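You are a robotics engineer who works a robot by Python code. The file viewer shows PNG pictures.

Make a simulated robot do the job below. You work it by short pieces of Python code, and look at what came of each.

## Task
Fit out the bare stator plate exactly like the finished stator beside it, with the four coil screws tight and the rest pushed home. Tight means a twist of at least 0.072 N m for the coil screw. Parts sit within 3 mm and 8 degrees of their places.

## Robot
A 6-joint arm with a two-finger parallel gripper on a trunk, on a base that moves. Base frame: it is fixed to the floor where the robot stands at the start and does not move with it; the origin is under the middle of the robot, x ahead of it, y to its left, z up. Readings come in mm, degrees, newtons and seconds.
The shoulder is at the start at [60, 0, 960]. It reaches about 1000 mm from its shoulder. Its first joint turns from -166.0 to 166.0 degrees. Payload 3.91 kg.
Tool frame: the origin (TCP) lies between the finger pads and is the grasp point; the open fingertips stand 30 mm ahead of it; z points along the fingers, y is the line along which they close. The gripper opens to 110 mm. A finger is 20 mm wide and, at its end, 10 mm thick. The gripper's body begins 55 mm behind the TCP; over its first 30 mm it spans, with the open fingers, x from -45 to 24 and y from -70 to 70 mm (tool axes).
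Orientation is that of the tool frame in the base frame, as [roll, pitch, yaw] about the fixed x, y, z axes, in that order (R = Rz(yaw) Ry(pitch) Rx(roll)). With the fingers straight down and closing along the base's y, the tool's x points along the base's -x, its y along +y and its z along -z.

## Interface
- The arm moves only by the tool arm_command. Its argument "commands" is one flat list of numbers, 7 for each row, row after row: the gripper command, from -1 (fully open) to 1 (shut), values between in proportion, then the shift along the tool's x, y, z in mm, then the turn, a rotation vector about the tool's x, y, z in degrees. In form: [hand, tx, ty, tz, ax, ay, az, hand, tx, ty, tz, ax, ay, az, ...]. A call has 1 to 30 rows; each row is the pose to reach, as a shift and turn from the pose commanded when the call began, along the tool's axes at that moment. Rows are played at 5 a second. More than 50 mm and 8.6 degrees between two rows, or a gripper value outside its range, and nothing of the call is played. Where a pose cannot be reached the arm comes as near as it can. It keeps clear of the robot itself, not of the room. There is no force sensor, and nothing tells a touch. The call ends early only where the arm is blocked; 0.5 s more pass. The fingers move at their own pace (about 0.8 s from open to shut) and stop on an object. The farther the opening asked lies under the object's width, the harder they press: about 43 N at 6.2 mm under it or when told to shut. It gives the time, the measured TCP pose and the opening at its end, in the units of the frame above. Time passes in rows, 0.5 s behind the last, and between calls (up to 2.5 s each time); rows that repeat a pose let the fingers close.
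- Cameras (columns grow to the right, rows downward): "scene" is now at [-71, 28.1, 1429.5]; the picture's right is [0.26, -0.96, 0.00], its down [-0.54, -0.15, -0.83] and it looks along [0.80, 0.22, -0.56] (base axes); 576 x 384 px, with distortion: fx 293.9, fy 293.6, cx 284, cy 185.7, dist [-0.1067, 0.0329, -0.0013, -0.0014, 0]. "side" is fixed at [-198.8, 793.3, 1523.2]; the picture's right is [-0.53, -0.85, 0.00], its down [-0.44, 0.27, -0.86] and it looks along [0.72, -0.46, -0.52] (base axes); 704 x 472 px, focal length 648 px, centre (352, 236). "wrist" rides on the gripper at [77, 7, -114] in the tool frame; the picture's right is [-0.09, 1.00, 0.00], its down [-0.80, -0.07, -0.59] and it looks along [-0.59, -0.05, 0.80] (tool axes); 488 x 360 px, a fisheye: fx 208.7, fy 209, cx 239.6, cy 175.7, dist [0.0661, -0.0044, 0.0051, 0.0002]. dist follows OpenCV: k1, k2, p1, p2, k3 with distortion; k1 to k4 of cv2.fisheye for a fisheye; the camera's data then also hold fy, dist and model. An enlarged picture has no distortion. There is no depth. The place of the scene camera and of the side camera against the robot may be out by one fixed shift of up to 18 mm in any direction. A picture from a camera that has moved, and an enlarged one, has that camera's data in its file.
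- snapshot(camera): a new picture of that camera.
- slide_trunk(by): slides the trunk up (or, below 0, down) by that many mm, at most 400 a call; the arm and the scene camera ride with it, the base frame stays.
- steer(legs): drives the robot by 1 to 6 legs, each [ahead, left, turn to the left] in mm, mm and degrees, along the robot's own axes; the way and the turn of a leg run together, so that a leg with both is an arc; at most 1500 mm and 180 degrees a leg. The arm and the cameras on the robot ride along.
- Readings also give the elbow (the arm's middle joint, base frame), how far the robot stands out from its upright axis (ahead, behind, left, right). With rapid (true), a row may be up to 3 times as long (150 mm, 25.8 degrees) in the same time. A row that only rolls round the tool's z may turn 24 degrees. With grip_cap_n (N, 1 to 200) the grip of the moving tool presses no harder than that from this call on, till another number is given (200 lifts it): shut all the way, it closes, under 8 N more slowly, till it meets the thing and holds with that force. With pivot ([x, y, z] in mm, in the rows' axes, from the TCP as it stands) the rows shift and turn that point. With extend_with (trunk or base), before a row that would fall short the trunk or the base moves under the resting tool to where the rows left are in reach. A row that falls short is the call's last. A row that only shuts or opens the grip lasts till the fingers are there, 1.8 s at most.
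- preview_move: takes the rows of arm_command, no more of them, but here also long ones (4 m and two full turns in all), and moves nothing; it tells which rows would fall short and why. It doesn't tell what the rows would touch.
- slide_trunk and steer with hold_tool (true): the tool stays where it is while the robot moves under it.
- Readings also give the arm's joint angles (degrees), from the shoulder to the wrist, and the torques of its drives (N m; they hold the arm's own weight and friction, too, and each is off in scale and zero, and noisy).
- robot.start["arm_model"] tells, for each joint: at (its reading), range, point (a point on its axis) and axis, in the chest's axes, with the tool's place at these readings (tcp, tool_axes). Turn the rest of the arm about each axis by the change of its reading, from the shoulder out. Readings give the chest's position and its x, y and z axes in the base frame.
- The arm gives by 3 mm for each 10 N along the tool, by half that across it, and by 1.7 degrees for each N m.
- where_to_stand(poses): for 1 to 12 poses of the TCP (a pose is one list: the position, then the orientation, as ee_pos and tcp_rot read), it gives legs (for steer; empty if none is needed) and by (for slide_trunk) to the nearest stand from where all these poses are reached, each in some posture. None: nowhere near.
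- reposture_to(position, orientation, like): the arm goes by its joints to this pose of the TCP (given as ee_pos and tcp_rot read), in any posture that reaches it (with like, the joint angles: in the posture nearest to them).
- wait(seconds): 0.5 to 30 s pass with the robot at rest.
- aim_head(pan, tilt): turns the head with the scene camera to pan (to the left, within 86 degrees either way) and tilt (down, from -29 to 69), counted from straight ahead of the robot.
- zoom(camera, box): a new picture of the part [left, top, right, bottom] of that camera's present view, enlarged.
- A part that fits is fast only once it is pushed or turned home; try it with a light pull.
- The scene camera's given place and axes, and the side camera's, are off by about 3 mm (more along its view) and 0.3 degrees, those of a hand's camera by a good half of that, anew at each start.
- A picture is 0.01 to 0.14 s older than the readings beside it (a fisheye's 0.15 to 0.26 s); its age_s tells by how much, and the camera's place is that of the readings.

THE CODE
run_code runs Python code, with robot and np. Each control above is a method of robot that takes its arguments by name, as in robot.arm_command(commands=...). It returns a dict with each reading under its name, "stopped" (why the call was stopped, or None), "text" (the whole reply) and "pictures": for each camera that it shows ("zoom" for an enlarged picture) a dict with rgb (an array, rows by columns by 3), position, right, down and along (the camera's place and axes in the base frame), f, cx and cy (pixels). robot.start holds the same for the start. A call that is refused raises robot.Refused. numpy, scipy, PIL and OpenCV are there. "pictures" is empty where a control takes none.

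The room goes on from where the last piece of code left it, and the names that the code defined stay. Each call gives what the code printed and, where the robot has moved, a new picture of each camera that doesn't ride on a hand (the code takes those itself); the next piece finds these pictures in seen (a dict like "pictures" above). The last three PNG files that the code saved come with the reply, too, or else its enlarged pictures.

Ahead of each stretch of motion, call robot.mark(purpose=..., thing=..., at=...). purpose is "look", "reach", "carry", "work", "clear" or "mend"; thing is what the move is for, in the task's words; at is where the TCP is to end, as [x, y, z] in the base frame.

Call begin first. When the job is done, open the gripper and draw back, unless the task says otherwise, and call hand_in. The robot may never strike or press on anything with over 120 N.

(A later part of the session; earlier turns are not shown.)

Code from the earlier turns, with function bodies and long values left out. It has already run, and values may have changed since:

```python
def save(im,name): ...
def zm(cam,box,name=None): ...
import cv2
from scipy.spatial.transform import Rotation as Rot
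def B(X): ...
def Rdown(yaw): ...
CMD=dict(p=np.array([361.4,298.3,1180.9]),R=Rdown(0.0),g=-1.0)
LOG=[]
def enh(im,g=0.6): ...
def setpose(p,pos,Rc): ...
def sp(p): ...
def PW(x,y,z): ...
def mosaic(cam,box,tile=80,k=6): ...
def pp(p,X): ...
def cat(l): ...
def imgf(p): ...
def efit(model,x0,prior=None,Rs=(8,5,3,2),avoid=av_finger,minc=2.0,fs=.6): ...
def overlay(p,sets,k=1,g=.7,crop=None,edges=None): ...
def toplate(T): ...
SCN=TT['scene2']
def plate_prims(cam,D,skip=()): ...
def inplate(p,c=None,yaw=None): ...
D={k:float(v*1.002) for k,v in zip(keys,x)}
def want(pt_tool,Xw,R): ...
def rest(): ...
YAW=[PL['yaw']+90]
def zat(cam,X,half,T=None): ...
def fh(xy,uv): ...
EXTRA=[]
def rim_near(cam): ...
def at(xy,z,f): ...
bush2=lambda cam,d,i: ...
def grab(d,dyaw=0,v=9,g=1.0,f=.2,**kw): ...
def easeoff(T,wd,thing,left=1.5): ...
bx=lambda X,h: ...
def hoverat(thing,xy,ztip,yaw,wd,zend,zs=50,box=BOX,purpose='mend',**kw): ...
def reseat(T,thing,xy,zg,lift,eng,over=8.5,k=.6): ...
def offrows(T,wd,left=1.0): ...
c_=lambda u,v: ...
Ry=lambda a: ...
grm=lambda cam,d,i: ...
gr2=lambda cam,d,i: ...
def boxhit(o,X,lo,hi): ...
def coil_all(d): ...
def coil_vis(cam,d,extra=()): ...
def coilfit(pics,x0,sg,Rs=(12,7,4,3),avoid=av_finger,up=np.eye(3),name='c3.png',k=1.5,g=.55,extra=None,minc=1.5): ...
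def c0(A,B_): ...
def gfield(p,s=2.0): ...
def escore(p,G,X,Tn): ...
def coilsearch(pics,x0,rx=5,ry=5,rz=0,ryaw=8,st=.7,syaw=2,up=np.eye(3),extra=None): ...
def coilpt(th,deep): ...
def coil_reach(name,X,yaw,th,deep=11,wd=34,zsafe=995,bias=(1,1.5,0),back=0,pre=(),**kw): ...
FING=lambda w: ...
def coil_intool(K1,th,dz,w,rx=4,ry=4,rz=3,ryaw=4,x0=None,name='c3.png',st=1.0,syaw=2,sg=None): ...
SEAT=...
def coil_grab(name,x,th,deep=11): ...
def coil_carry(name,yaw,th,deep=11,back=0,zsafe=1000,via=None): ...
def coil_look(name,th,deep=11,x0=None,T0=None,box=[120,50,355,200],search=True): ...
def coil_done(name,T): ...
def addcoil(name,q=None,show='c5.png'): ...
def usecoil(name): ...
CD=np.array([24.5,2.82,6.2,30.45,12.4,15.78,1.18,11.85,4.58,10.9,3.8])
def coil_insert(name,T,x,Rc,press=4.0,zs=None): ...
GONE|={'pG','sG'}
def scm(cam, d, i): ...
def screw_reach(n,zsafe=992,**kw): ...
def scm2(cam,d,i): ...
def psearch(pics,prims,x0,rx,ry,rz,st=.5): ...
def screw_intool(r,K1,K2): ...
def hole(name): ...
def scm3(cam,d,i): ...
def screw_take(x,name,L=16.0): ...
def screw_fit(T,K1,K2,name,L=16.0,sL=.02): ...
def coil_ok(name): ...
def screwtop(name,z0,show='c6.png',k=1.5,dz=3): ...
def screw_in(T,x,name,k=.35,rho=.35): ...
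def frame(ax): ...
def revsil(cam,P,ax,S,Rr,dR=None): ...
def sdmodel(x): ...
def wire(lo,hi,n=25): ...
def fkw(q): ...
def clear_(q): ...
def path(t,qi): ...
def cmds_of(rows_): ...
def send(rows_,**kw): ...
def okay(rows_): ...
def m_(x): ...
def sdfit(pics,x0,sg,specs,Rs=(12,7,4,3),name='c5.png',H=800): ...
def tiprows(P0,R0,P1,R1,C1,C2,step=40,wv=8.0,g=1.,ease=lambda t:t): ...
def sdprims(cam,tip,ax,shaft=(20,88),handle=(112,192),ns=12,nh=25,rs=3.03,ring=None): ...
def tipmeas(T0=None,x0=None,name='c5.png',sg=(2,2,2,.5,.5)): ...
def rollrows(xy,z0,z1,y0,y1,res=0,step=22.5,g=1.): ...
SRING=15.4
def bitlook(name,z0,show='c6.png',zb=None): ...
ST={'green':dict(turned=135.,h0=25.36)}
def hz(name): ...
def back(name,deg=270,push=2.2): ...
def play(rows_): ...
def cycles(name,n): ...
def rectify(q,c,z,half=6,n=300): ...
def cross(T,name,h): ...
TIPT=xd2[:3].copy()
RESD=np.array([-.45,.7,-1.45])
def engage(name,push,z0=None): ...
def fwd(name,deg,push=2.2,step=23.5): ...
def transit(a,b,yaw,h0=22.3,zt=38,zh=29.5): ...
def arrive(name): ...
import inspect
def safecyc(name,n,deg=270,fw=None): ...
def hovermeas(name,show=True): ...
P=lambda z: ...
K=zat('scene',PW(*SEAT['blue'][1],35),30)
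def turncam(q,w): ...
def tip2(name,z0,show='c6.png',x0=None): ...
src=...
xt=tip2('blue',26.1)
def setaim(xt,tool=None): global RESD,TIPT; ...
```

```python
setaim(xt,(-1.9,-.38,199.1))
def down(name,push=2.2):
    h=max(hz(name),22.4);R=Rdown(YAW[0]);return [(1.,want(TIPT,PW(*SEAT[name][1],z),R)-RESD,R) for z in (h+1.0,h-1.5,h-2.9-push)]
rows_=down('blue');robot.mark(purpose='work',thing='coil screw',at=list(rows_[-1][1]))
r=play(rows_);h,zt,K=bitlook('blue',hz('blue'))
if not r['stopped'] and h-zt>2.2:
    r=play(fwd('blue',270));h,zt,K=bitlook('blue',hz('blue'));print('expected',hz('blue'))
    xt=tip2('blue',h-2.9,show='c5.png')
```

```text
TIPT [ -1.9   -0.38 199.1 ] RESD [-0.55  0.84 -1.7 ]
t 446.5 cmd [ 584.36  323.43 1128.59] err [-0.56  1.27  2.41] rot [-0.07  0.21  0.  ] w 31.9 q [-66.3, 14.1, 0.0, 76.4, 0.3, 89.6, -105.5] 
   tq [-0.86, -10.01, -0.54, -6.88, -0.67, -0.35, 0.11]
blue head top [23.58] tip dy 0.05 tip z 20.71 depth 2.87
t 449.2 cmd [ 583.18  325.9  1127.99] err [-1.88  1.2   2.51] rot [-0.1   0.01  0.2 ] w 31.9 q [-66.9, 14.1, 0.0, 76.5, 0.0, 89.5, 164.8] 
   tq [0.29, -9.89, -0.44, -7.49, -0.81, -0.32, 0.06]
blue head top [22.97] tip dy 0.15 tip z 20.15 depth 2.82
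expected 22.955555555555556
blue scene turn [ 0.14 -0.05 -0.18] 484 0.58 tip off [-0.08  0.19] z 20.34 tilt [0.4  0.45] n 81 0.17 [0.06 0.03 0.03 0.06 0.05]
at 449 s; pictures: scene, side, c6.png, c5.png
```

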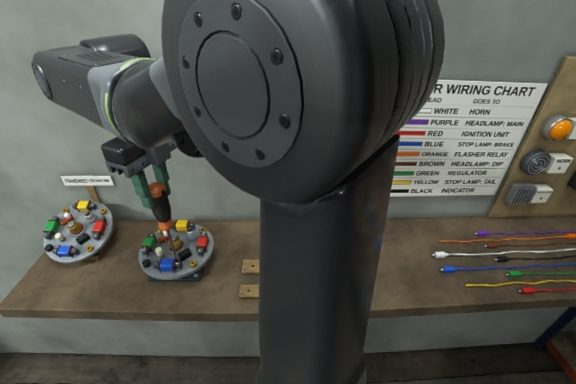

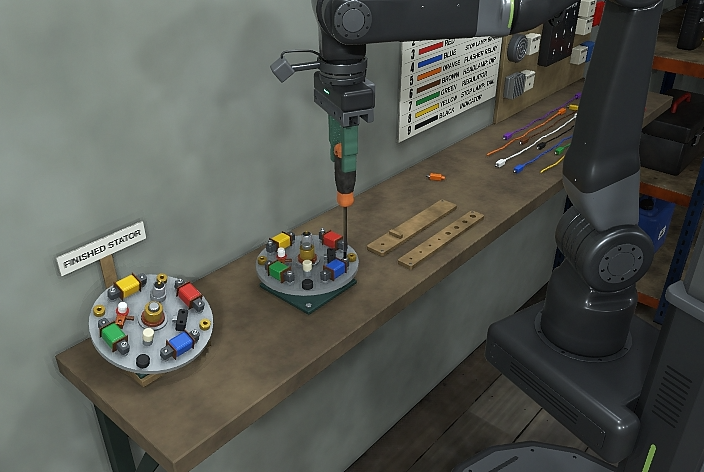

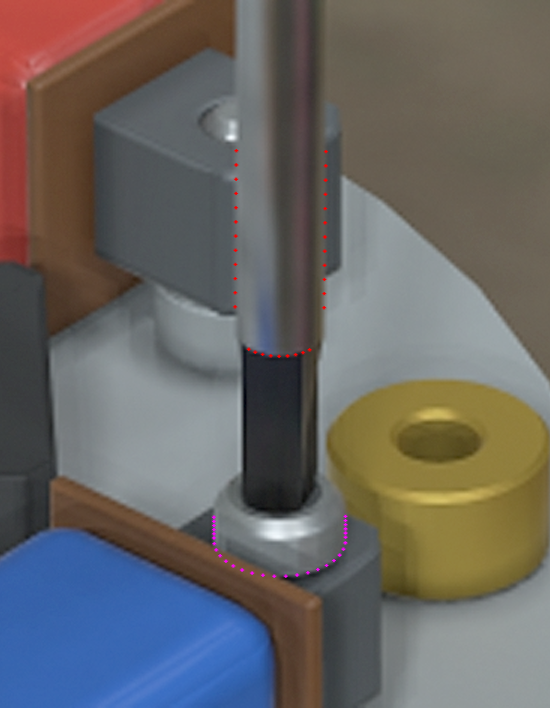

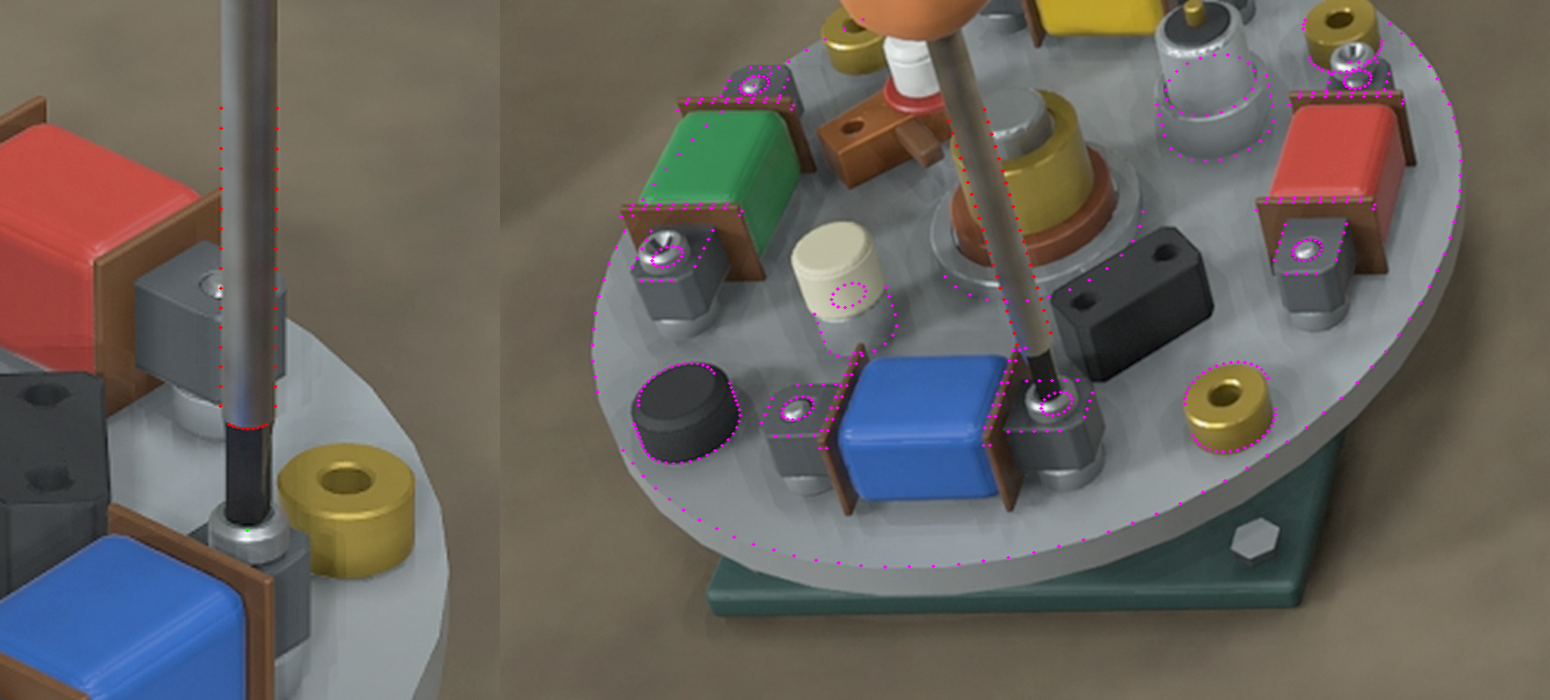

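```python
def unwind(name,deg=270):
    xy=SEAT[name][1];h=max(hz(name),22.4);R=Rdown(YAW[0]);P=lambda z,R:want(TIPT,PW(*xy,z),R)-RESD
    rows_=[(1.,P(h-.3,R),R),(1.,P(h+2.2,R),R)]+rollrows(xy,h+2.6,h+2.4,YAW[0],YAW[0]+deg,RESD,step=23.5);YAW[0]+=deg
    return rows_
def trim(name,z0=None):
    """measure the hovering tip and correct the aim"""
    global TIPT,RESD
    aim=toplate((CMD['p']+RESD+CMD['R']@TIPT,CMD['R']))[0];xt=tip2(name,aim[2] if z0 is None else z0)
    d=PW(*xt[:3])-PW(*aim);dt=CMD['R'].T@d
    if np.linalg.norm(d[:2])>3 or abs(d[2])>1.5: print('odd',d);return False
    TIPT=TIPT+[.7*dt[0],0,0];RESD=PW(*xt[:3])-CMD['p']-CMD['R']@TIPT;print('  d tool',dt.round(2),'TIPT',TIPT.round(2),'RESD',RESD.round(2));return True
def cyc(name,deg=270,fw=None):
    r=play(unwind(name,deg))
    if r['stopped'] or not trim(name): return False
    rows_=down(name);r=play(rows_+fwd(name,fw or deg));h,zt,K=bitlook(name,max(hz(name),22.25));print('expected',round(hz(name),2),'turned',ST[name]['turned'])
    if r['stopped'] or abs(h-max(hz(name),22.25))>.2 or h-zt<2.2: print('CHECK');return False
    return True
print(cyc('blue'))
```

```text
t 452.5 cmd [ 584.36  323.43 1135.49] err [0.24 0.77 0.21] rot [-0.18  0.13 -0.2 ] w 31.9 q [-66.5, 13.9, 0.0, 75.8, 0.0, 90.3, -105.1] 
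   tq [0.1, -11.97, -0.31, -8.45, -0.84, -0.16, 0.1]
blue scene turn [ 0.15 -0.05 -0.18] 487 0.59 tip off [0.45 0.56] z 26.07 tilt [ 0.96 -0.03] n 81 0.22 [0.05 0.03 0.03 0.06 0.05]
  d tool [ 0.61 -0.37 -0.71] TIPT [ -1.47  -0.38 199.1 ] RESD [-0.32  1.18 -0.98]
t 455.9 cmd [ 582.88  325.14 1126.72] err [0.02 2.56 2.28] rot [ 0.03  0.2  -0.  ] w 31.5 q [-66.7, 14.3, 0.0, 76.3, 0.2, 89.5, 164.7] 
   tq [-0.93, -9.61, -0.5, -6.26, -0.53, -0.33, 0.05]
blue head top [22.41] tip dy 0.15 tip z 19.64 depth 2.77
expected 22.36 turned 1370.0
True
at 456 s; pictures: scene, side, c6.png
```

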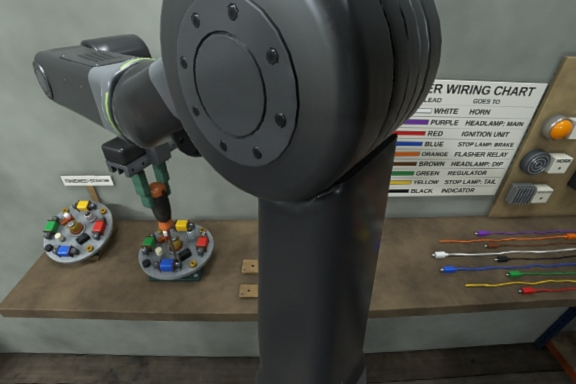

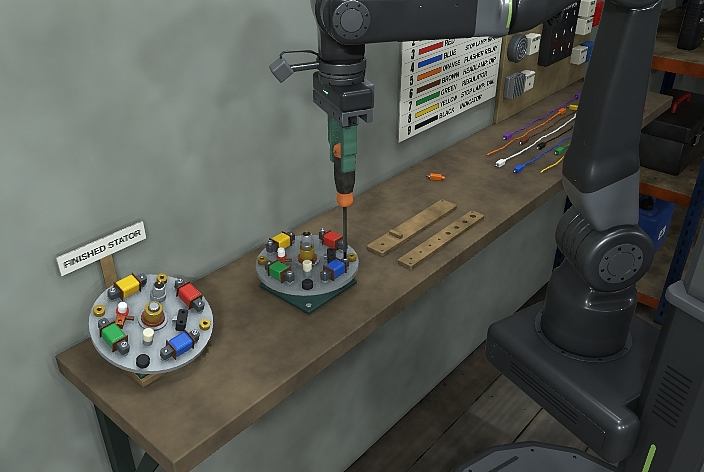

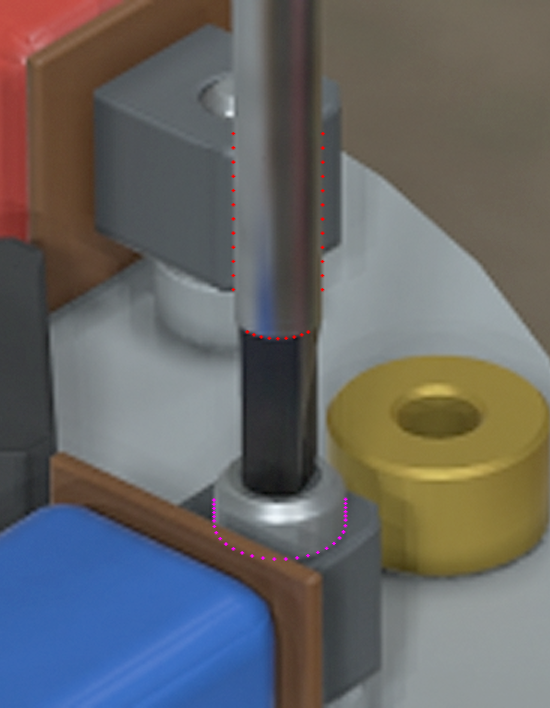

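```python
M=mosaic('wrist',[150,60,330,240]);Ks=zat('side',CMD['p']+[0,0,-25],45);Kc=zat('scene',CMD['p']+[0,0,-25],40)
a=cv2.resize(enh(M['rgb'],.7),(700,700));b=cv2.resize(enh(Ks['rgb'],.7)[:,116:588],(700,700));c=cv2.resize(enh(Kc['rgb'],.7)[:,96:480],(700,700))
save(np.hstack([a,b,c]),'c5.png');print([l['r']['gripper_width'] for l in LOG[-40:]])
xt=tip2('blue',19.6)
```

```text
[14.7, 34.0, 45.8, 32.5, 32.5, 32.5, 32.5, 32.5, 32.4, 32.4, 32.1, 32.0, 32.0, 32.0, 32.0, 32.0, 32.0, 32.0, 32.0, 32.0, 32.0, 32.0, 32.0, 32.0, 32.0, 32.0, 32.0, 32.0, 32.0, 32.0, 32.0, 32.0, 32.0, 31.9, 31.9, 31.9, 31.9, 31.9, 31.9, 31.5]
blue scene turn [ 0.14 -0.04 -0.17] 485 0.59 tip off [-0.16  0.08] z 19.76 tilt [ 0.07 -0.04] n 81 0.22 [0.06 0.03 0.03 0.06 0.05]
at 456 s; pictures: c6.png
```

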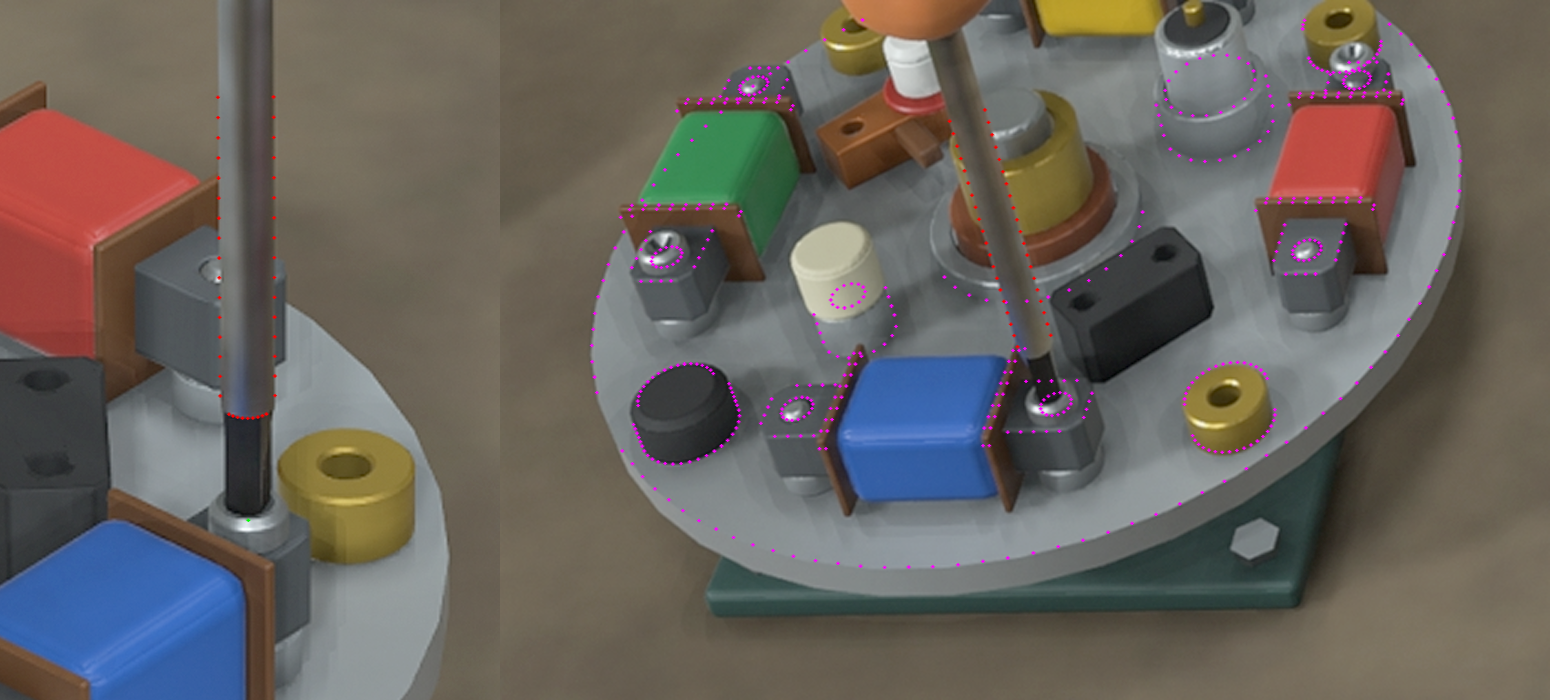

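View /workdir/runs/start0/c5.png

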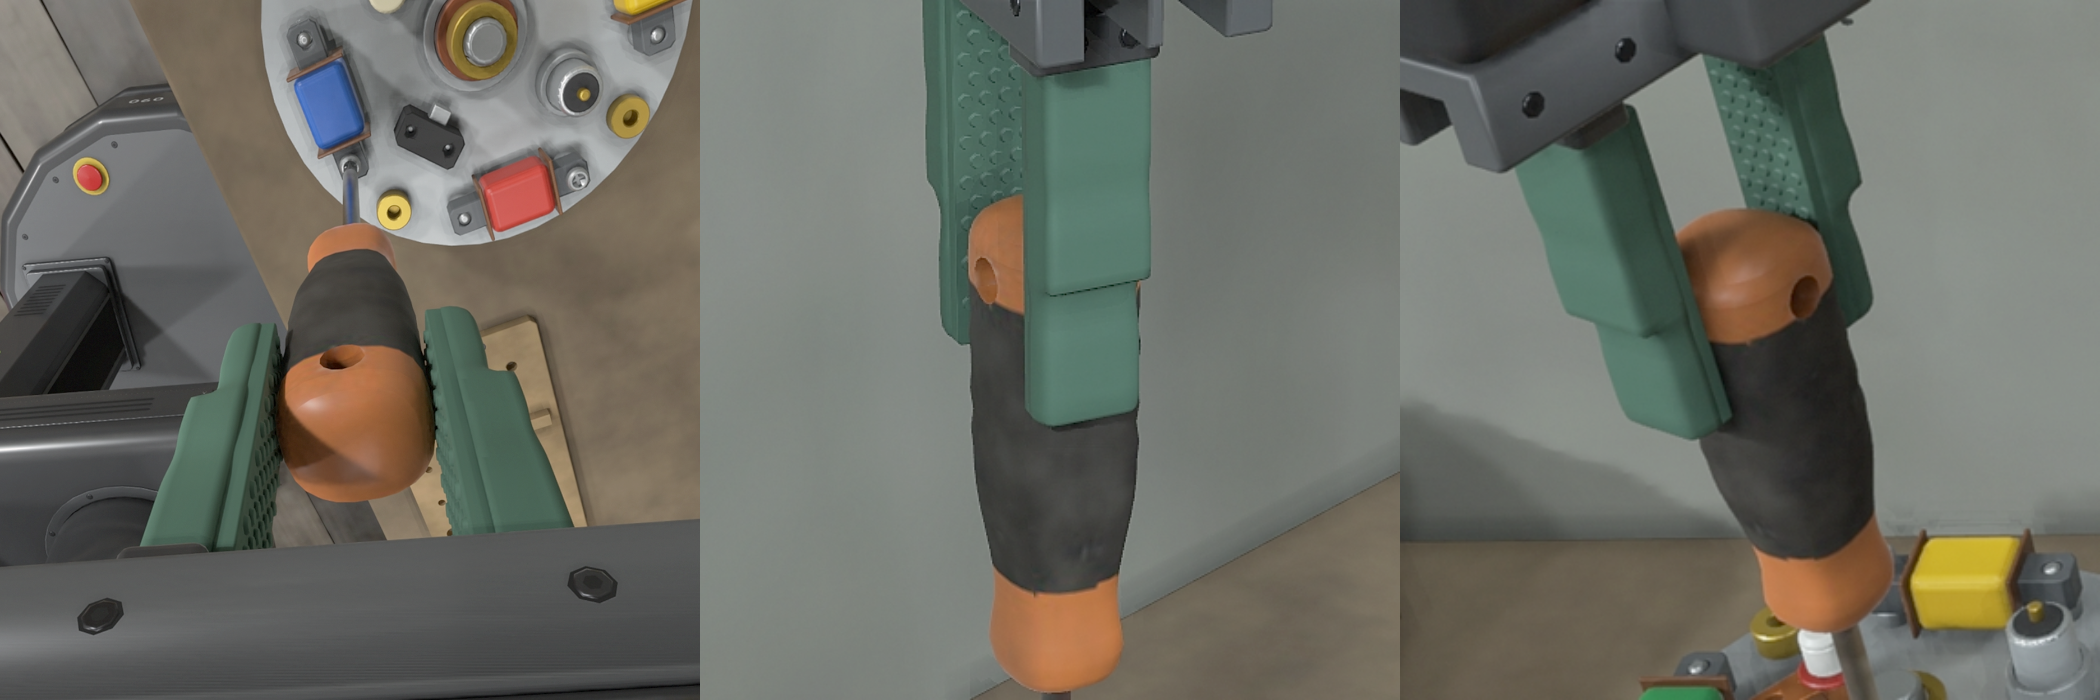

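```python
r=play(unwind('blue',180))
if not r['stopped'] and trim('blue'):
    r=play(down('blue',4.)+fwd('blue',60,push=4.,step=20));h,zt,K=bitlook('blue',22.25);print(ST)
```

```text
t 458.4 cmd [ 581.71  322.33 1134.22] err [ 0.19  0.97 -1.22] rot [-0.28  0.14 -0.1 ] w 31.5 q [-66.7, 13.7, 0.0, 76.4, 0.0, 90.2, -15.1] 
   tq [-0.38, -11.64, -0.71, -8.91, -0.89, -0.14, 0.07]
blue scene turn [ 0.15 -0.05 -0.19] 493 0.6 tip off [-0.09  0.72] z 23.93 tilt [ 0.63 -0.6 ] n 81 0.32 [0.06 0.04 0.03 0.06 0.05]
  d tool [-0.71 -0.17  0.87] TIPT [ -1.97  -0.38 199.1 ] RESD [-0.12  1.37 -1.85]
t 460.1 cmd [ 580.13  323.17 1125.79] err [-1.13  1.03  2.61] rot [-0.06 -0.13  0.1 ] w 31.6 q [-67.2, 13.6, 0.0, 77.3, -0.1, 89.1, 45.3] 
   tq [-0.24, -8.21, -0.48, -5.62, -0.4, -0.21, 0.14]
blue head top [22.35] tip dy -0.13 tip z 19.44 depth 2.91
{'green': {'turned': 1452.0, 'h0': 25.416666666666668}, 'blue': {'turned': 1430.0, 'h0': 25.4}}
at 460 s; pictures: scene, side, c6.png
```

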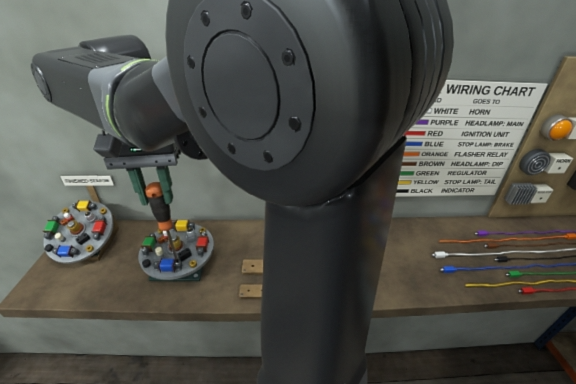

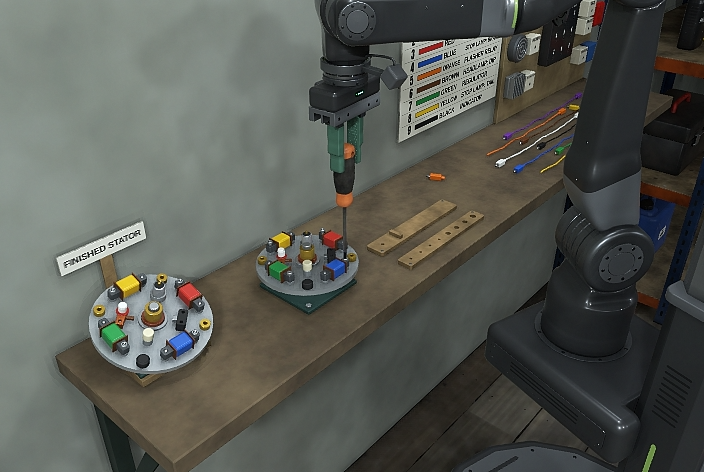

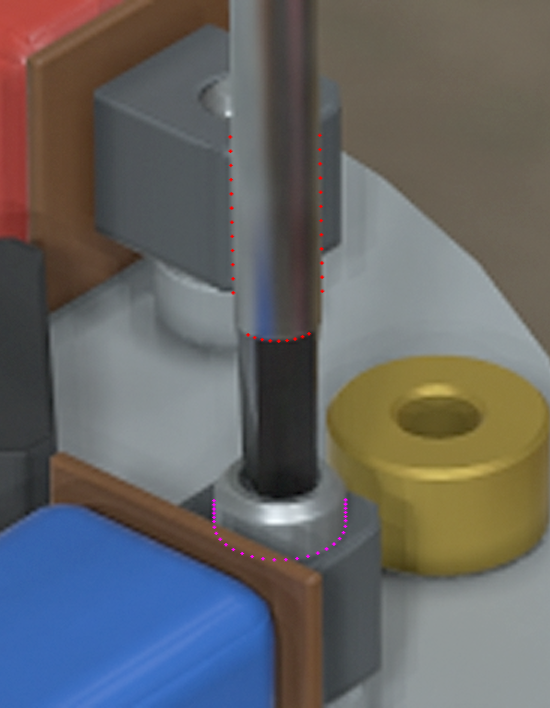

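```python
print([(round(l['r']['clock']),l['r']['joint torques'][6],l.get('rest',{}).get('joint torques',[0]*7)[6],round(l['er'][2],1)) for l in LOG[-36:]])
r=play(fwd('blue',18,push=5,step=8));r2=rest();print(r2['joint torques'][6],ST)
```

```text
[(377, 0.13, 0, np.float64(-0.0)), (379, 0.13, 0, np.float64(-0.0)), (381, 0.09, 0, np.float64(-0.0)), (387, 0.08, 0, np.float64(0.3)), (393, 0.15, 0, np.float64(0.3)), (399, 0.12, 0, np.float64(0.1)), (405, 0.14, 0, np.float64(0.2)), (405, 0.07, 0, np.float64(0.2)), (406, 0.06, 0, np.float64(-0.0)), (407, 0.11, 0, np.float64(-0.0)), (407, 0.12, 0, np.float64(0.1)), (408, 0.08, 0, np.float64(0.3)), (411, 0.11, 0, np.float64(0.3)), (412, 0.05, 0.09, np.float64(-0.2)), (414, 0.05, 0, np.float64(-0.2)), (414, 0.1, 0, np.float64(0.1)), (415, 0.13, 0, np.float64(0.3)), (416, 0.02, 0, np.float64(0.3)), (417, 0.06, 0, np.float64(-0.0)), (418, 0.17, 0, np.float64(0.2)), (418, 0.28, 0, np.float64(0.7)), (422, 0.11, 0.14, np.float64(-0.2)), (424, 0.0, 0, np.float64(0.2)), (427, 0.02, 0, np.float64(0.2)), (431, 0.03, 0, np.float64(-0.1)), (434, 0.09, 0, np.float64(0.2)), (437, 0.05, 0, np.float64(-0.1)), (440, 0.05, 0, np.float64(-0.0)), (444, 0.02, 0.07, np.float64(0.0)), (445, 0.09, 0.09, np.float64(-0.1)), (446, 0.11, 0, np.float64(0.0)), (449, 0.06, 0, np.float64(0.2)), (452, 0.1, 0, np.float64(-0.2)), (456, 0.05, 0, np.float64(-0.0)), (458, 0.07, 0, np.float64(-0.1)), (460, 0.14, 0, np.float64(0.1))]
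t 461.1 cmd [ 580.11  323.8  1124.79] err [-0.71  0.8   3.61] rot [-0.  -0.   0.1] w 31.6 q [-67.1, 13.7, 0.0, 77.2, 0.0, 89.1, 63.1] 
   tq [-0.69, -7.55, -0.26, -4.92, -0.09, -0.38, 0.2]
0.1 {'green': {'turned': 1452.0, 'h0': 25.416666666666668}, 'blue': {'turned': 1448.0, 'h0': 25.4}}
at 462 s; pictures: scene, side
```

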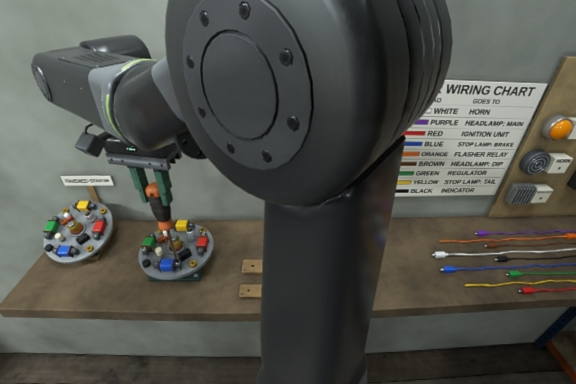

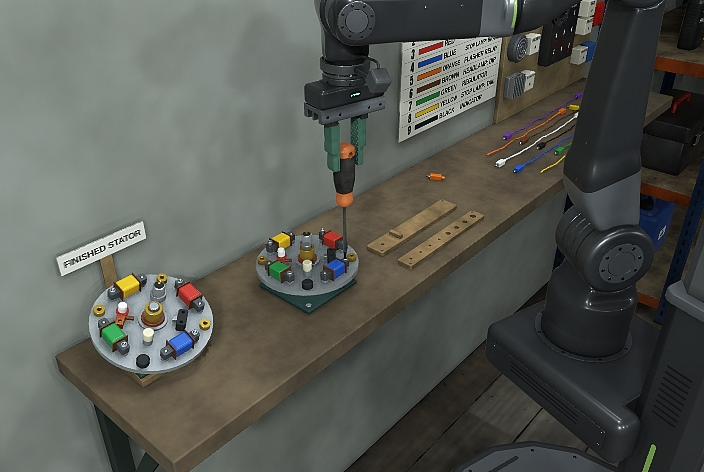

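```python
r=play(fwd('blue',14,push=5,step=8));r2=rest();print(r2['joint torques'][6],ST);h,zt,K=bitlook('blue',22.25)
```

```text
t 462.3 cmd [ 580.23  324.27 1124.79] err [0.37 1.03 4.11] rot [-0.12 -0.08  0.5 ] w 31.6 q [-67.2, 13.8, 0.0, 77.0, -0.1, 89.2, 76.8] 
   tq [-0.41, -7.71, -0.42, -4.79, -0.29, -0.24, 0.2]
0.21 {'green': {'turned': 1452.0, 'h0': 25.416666666666668}, 'blue': {'turned': 1462.0, 'h0': 25.4}}
blue head top [22.28] tip dy -0.13 tip z 19.46 depth 2.83
at 463 s; pictures: scene, side, c6.png
```

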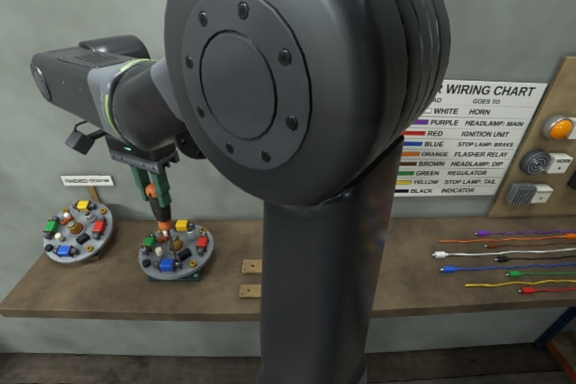

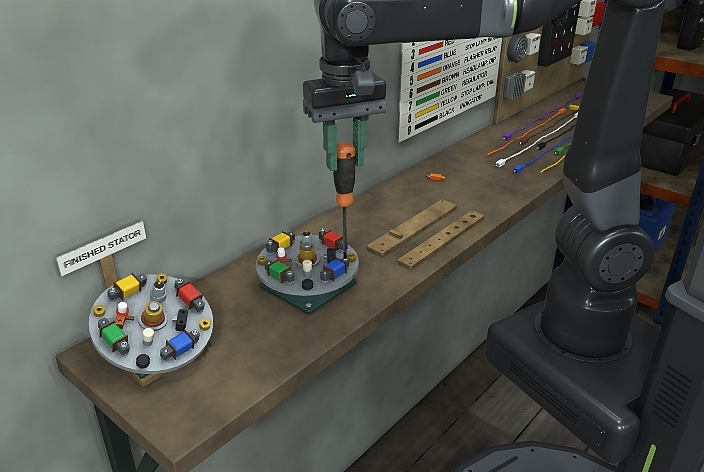

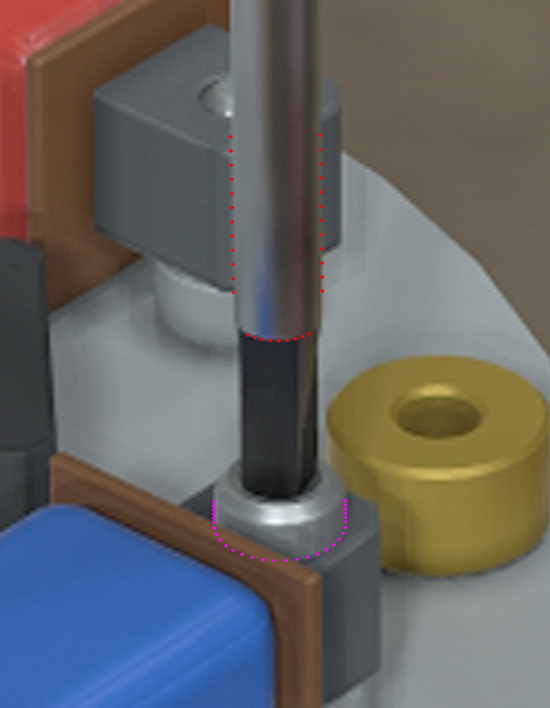

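```python
s=robot.snapshot(camera='side');print([k for k in s]);print(s['text'][:300])
v=[robot.wait(seconds=.5)['joint torques'][6] for i in range(2)];print(v)
```

```text
['stopped', 'text', 'taken', 'pictures']
taken
[0.24, 0.1]
at 464 s; pictures: scene, side
```

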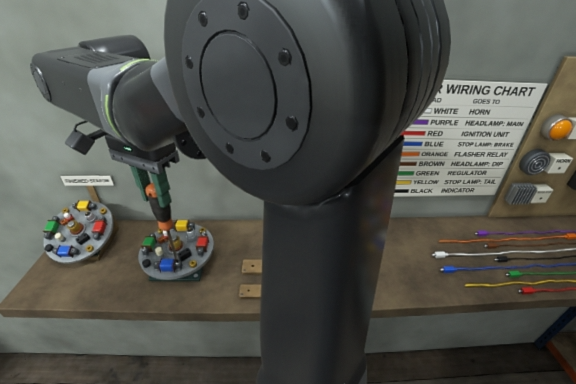

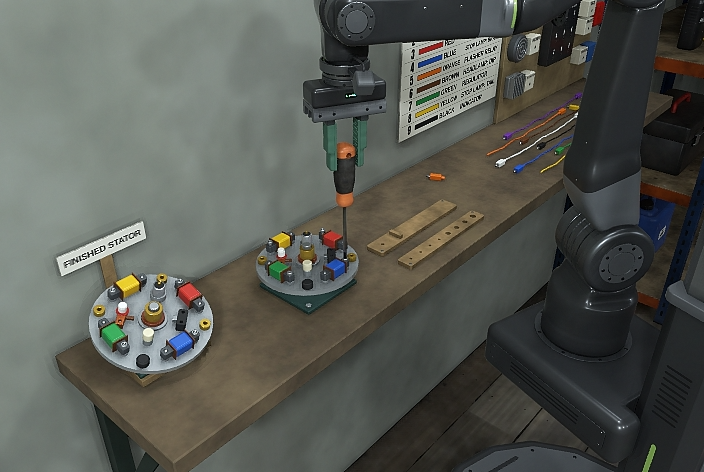

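```python
r=play(fwd('blue',9,push=5,step=8));r2=rest();print(r2['joint torques'][6],ST)
M=zm('wrist',[225,135,275,175]);save(enh(M['rgb'],.7),'c5.png')
```

```text
t 464.7 cmd [ 580.37  324.56 1124.79] err [0.43 0.94 4.11] rot [-0.13 -0.06  0.5 ] w 31.6 q [-67.2, 13.9, 0.0, 77.0, -0.1, 89.2, 85.7] 
   tq [-0.95, -7.49, -0.41, -5.45, -0.18, -0.23, 0.36]
0.3 {'green': {'turned': 1452.0, 'h0': 25.416666666666668}, 'blue': {'turned': 1471.0, 'h0': 25.4}}
at 465 s; pictures: scene, side, c5.png
```

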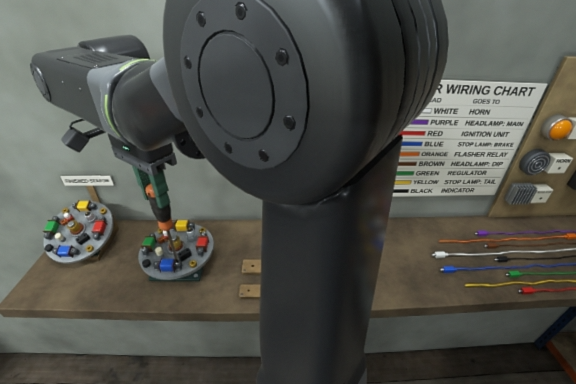

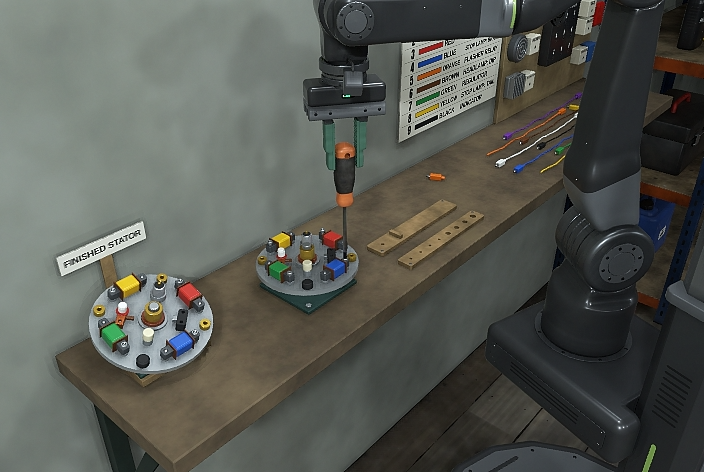

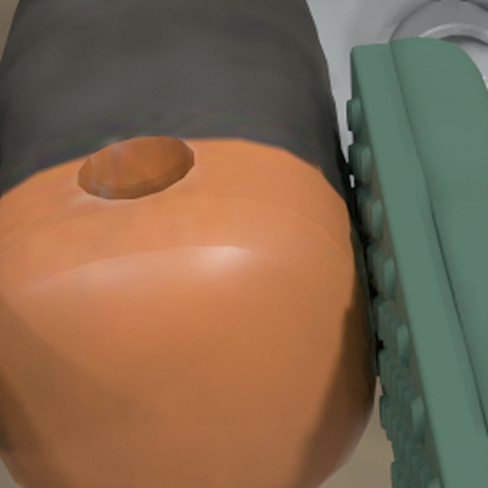

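```python
print(SEAT); print(D); print(YAW)
for n in SEAT: print(n,B(PW(*SEAT[n][1],25)))
```

```text
{'yellow': ((62.58133864041186, 27.93723446651351), (27.93723446651351, 62.58133864041186)), 'green': ((-27.93723446651351, 62.58133864041186), (-62.58133864041186, 27.93723446651351)), 'blue': ((-62.58133864041186, -27.93723446651351), (-27.93723446651351, -62.58133864041186)), 'red': ((27.93723446651351, -62.58133864041186), (62.58133864041186, -27.93723446651351))}
{'R': 87.02, 'rh': 75.0, 'hr': 5.295934237072238, 'hg': 6.2814024417454135, 'ba': 62.58133864041186, 'bb': 27.93723446651351, 'bh': 5.519915836151901, 'br': 5.88079302121563, 'sr': 2.3228563248033356, 'pr': 2.4462044996277363, 'ph': 18.537, 'kr': 1.952271049056507, 'ky': -41.0, 'kx': 9.0, 'ay': 43.0, 'a1x': 0.0, 'a2x': -17.0, 'ar': 2.4460057242180326, 'shr': 7.530745472831845, 'fx': -39.97279143426224, 'fh': 10.466990363581878, 'fr': 6.950868614832106, 'fi': 3.249433593147239, 'ro': 20.872320182380136, 'ri': 16.400603014970358, 'rz': 4.487017728840783, 'cx': 42.866203370663, 'ch': 11.372132873518401, 'co': 11.605651819407047, 'ci': 9.411172438437193}
[-19.19999999999999]
yellow [777.37 198.61 934.34]
green [688.53 237.36 934.34]
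blue [649.78 148.52 934.34]
red [738.62 109.77 934.34]
at 465 s; pictures: none, as the robot has not moved
```

```python
print(CD)
r=transit('blue','red',189.5,zt=43,zh=29.)
xt=tip2('red',29.,show='c5.png')
T,x,res=arrive('red')
```

```text
[24.5   2.82  6.2  30.45 12.4  15.78  1.18 11.85  4.58 10.9   3.8 ]
t 468.2 cmd [ 680.25  311.24 1139.29] err [ 1.05  1.56 -0.29] rot [-0.1  -0.02 -0.1 ] w 31.6 q [-54.9, 20.5, 0.0, 67.4, -0.1, 92.2, -134.6] 
red scene turn [ 0.13 -0.04 -0.18] 311 0.56 tip off [0.2  0.74] z 29.09 tilt [0.69 0.27] n 81 0.21 [0.07 0.03 0.03 0.08 0.05]
loc [-0.62  2.31 -1.41] [-0.19 -0.37 -0.07] 0.31 267
driver [ -2.25  -0.54 199.56   0.05  -0.21] med 0.25 65 [0.08 0.05 0.04 0.1  0.06]
tip in plate [ 62.84 -27.34  28.96]
off [0.25 0.59] res [ 0.68  1.66 -1.42]
cross 3.5635939014211084 wing 46.70909654994546
at 469 s; pictures: scene, side, c4.png, c5.png, c6.png
```

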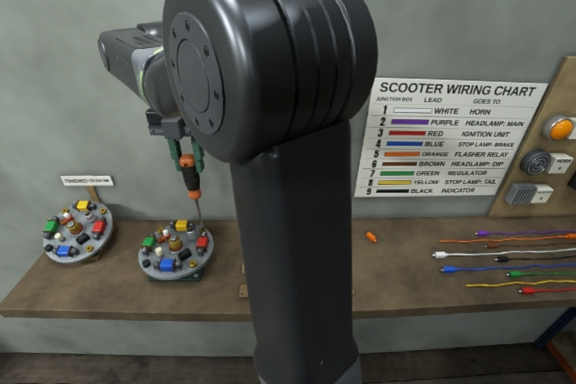

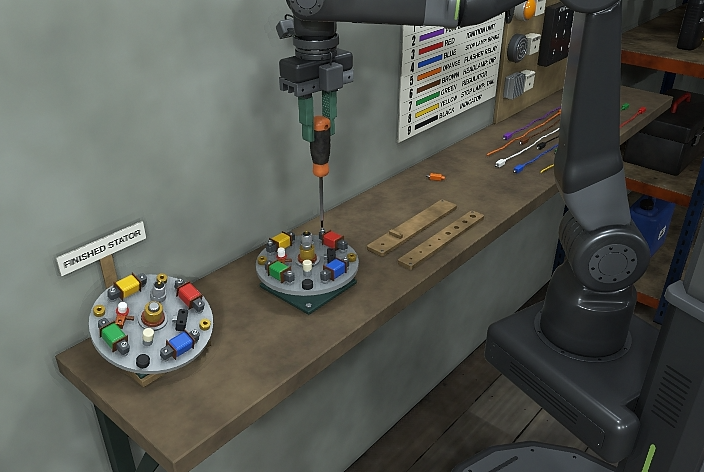

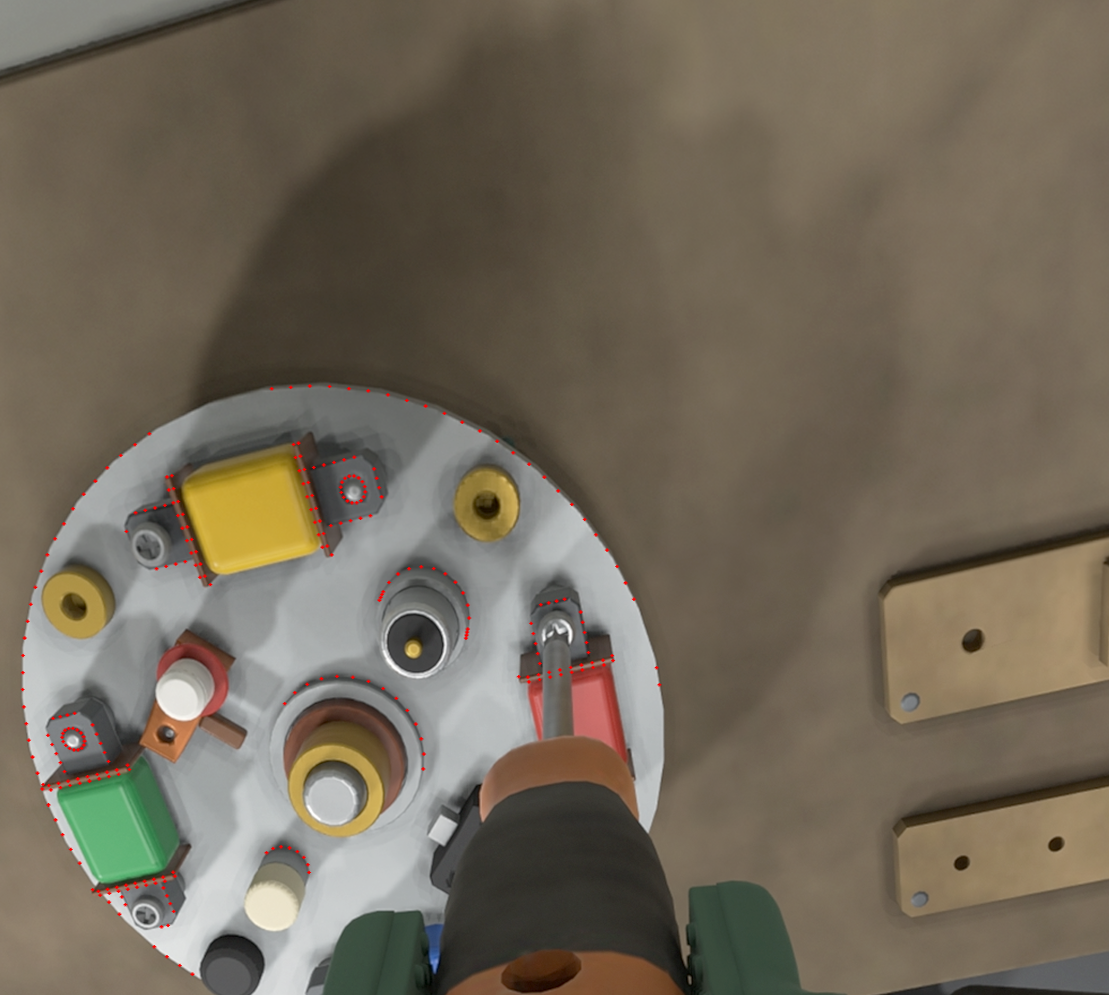

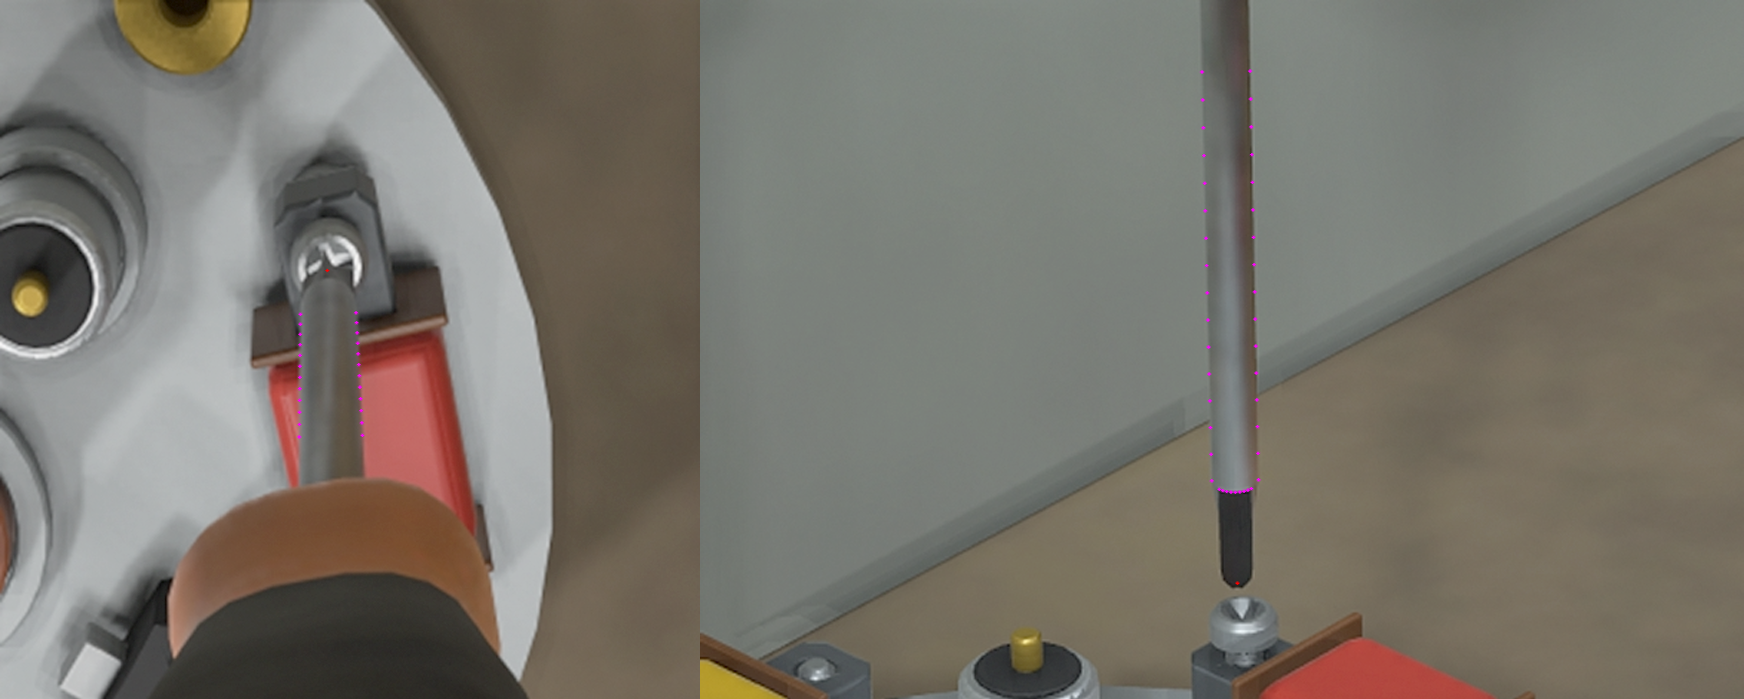

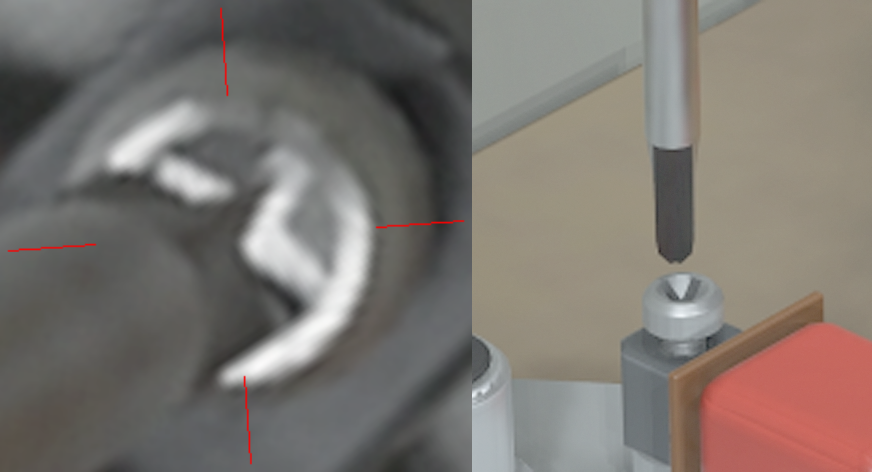

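```python
xt[:2]=(xt[:2]+np.array([62.84,-27.34]))/2
setaim(xt,(-2.2,-.45,199.3));YAW[0]=191.6;ST['red']=dict(turned=0.,h0=25.4)
rows_=down('red');robot.mark(purpose='work',thing='coil screw',at=list(rows_[-1][1]))
r=play(rows_);h,zt,K=bitlook('red',25.4);print(r['joint angles'][6])
if not r['stopped'] and h-zt>2.2:
    r=play(fwd('red',302));h,zt,K=bitlook('red',hz('red'));print('expected',hz('red'))
```

```text
TIPT [ -2.2   -0.45 199.3 ] RESD [ 0.64  1.82 -1.56]
t 469.5 cmd [ 679.73  310.84 1130.5 ] err [0.27 2.26 1.9 ] rot [ 0.06 -0.29 -0.2 ] w 31.6 q [-55.1, 20.3, 0.0, 68.7, -0.3, 90.8, -136.3] 
   tq [-1.04, -11.84, -0.34, -6.6, -0.38, 0.11, 0.02]
red head top [25.34] tip dy 0.02 tip z 22.43 depth 2.9
-136.3
t 472.5 cmd [ 678.68  312.75 1129.82] err [-0.48  1.15  2.58] rot [-0.09  0.03  0.3 ] w 31.6 q [-55.1, 20.6, 0.0, 68.3, 0.0, 91.2, 165.2] 
   tq [-0.52, -11.39, -0.38, -7.22, -0.51, -0.16, 0.11]
red head top [24.7] tip dy 0.04 tip z 21.87 depth 2.83
expected 24.72888888888889
at 473 s; pictures: scene, side, c6.png
```

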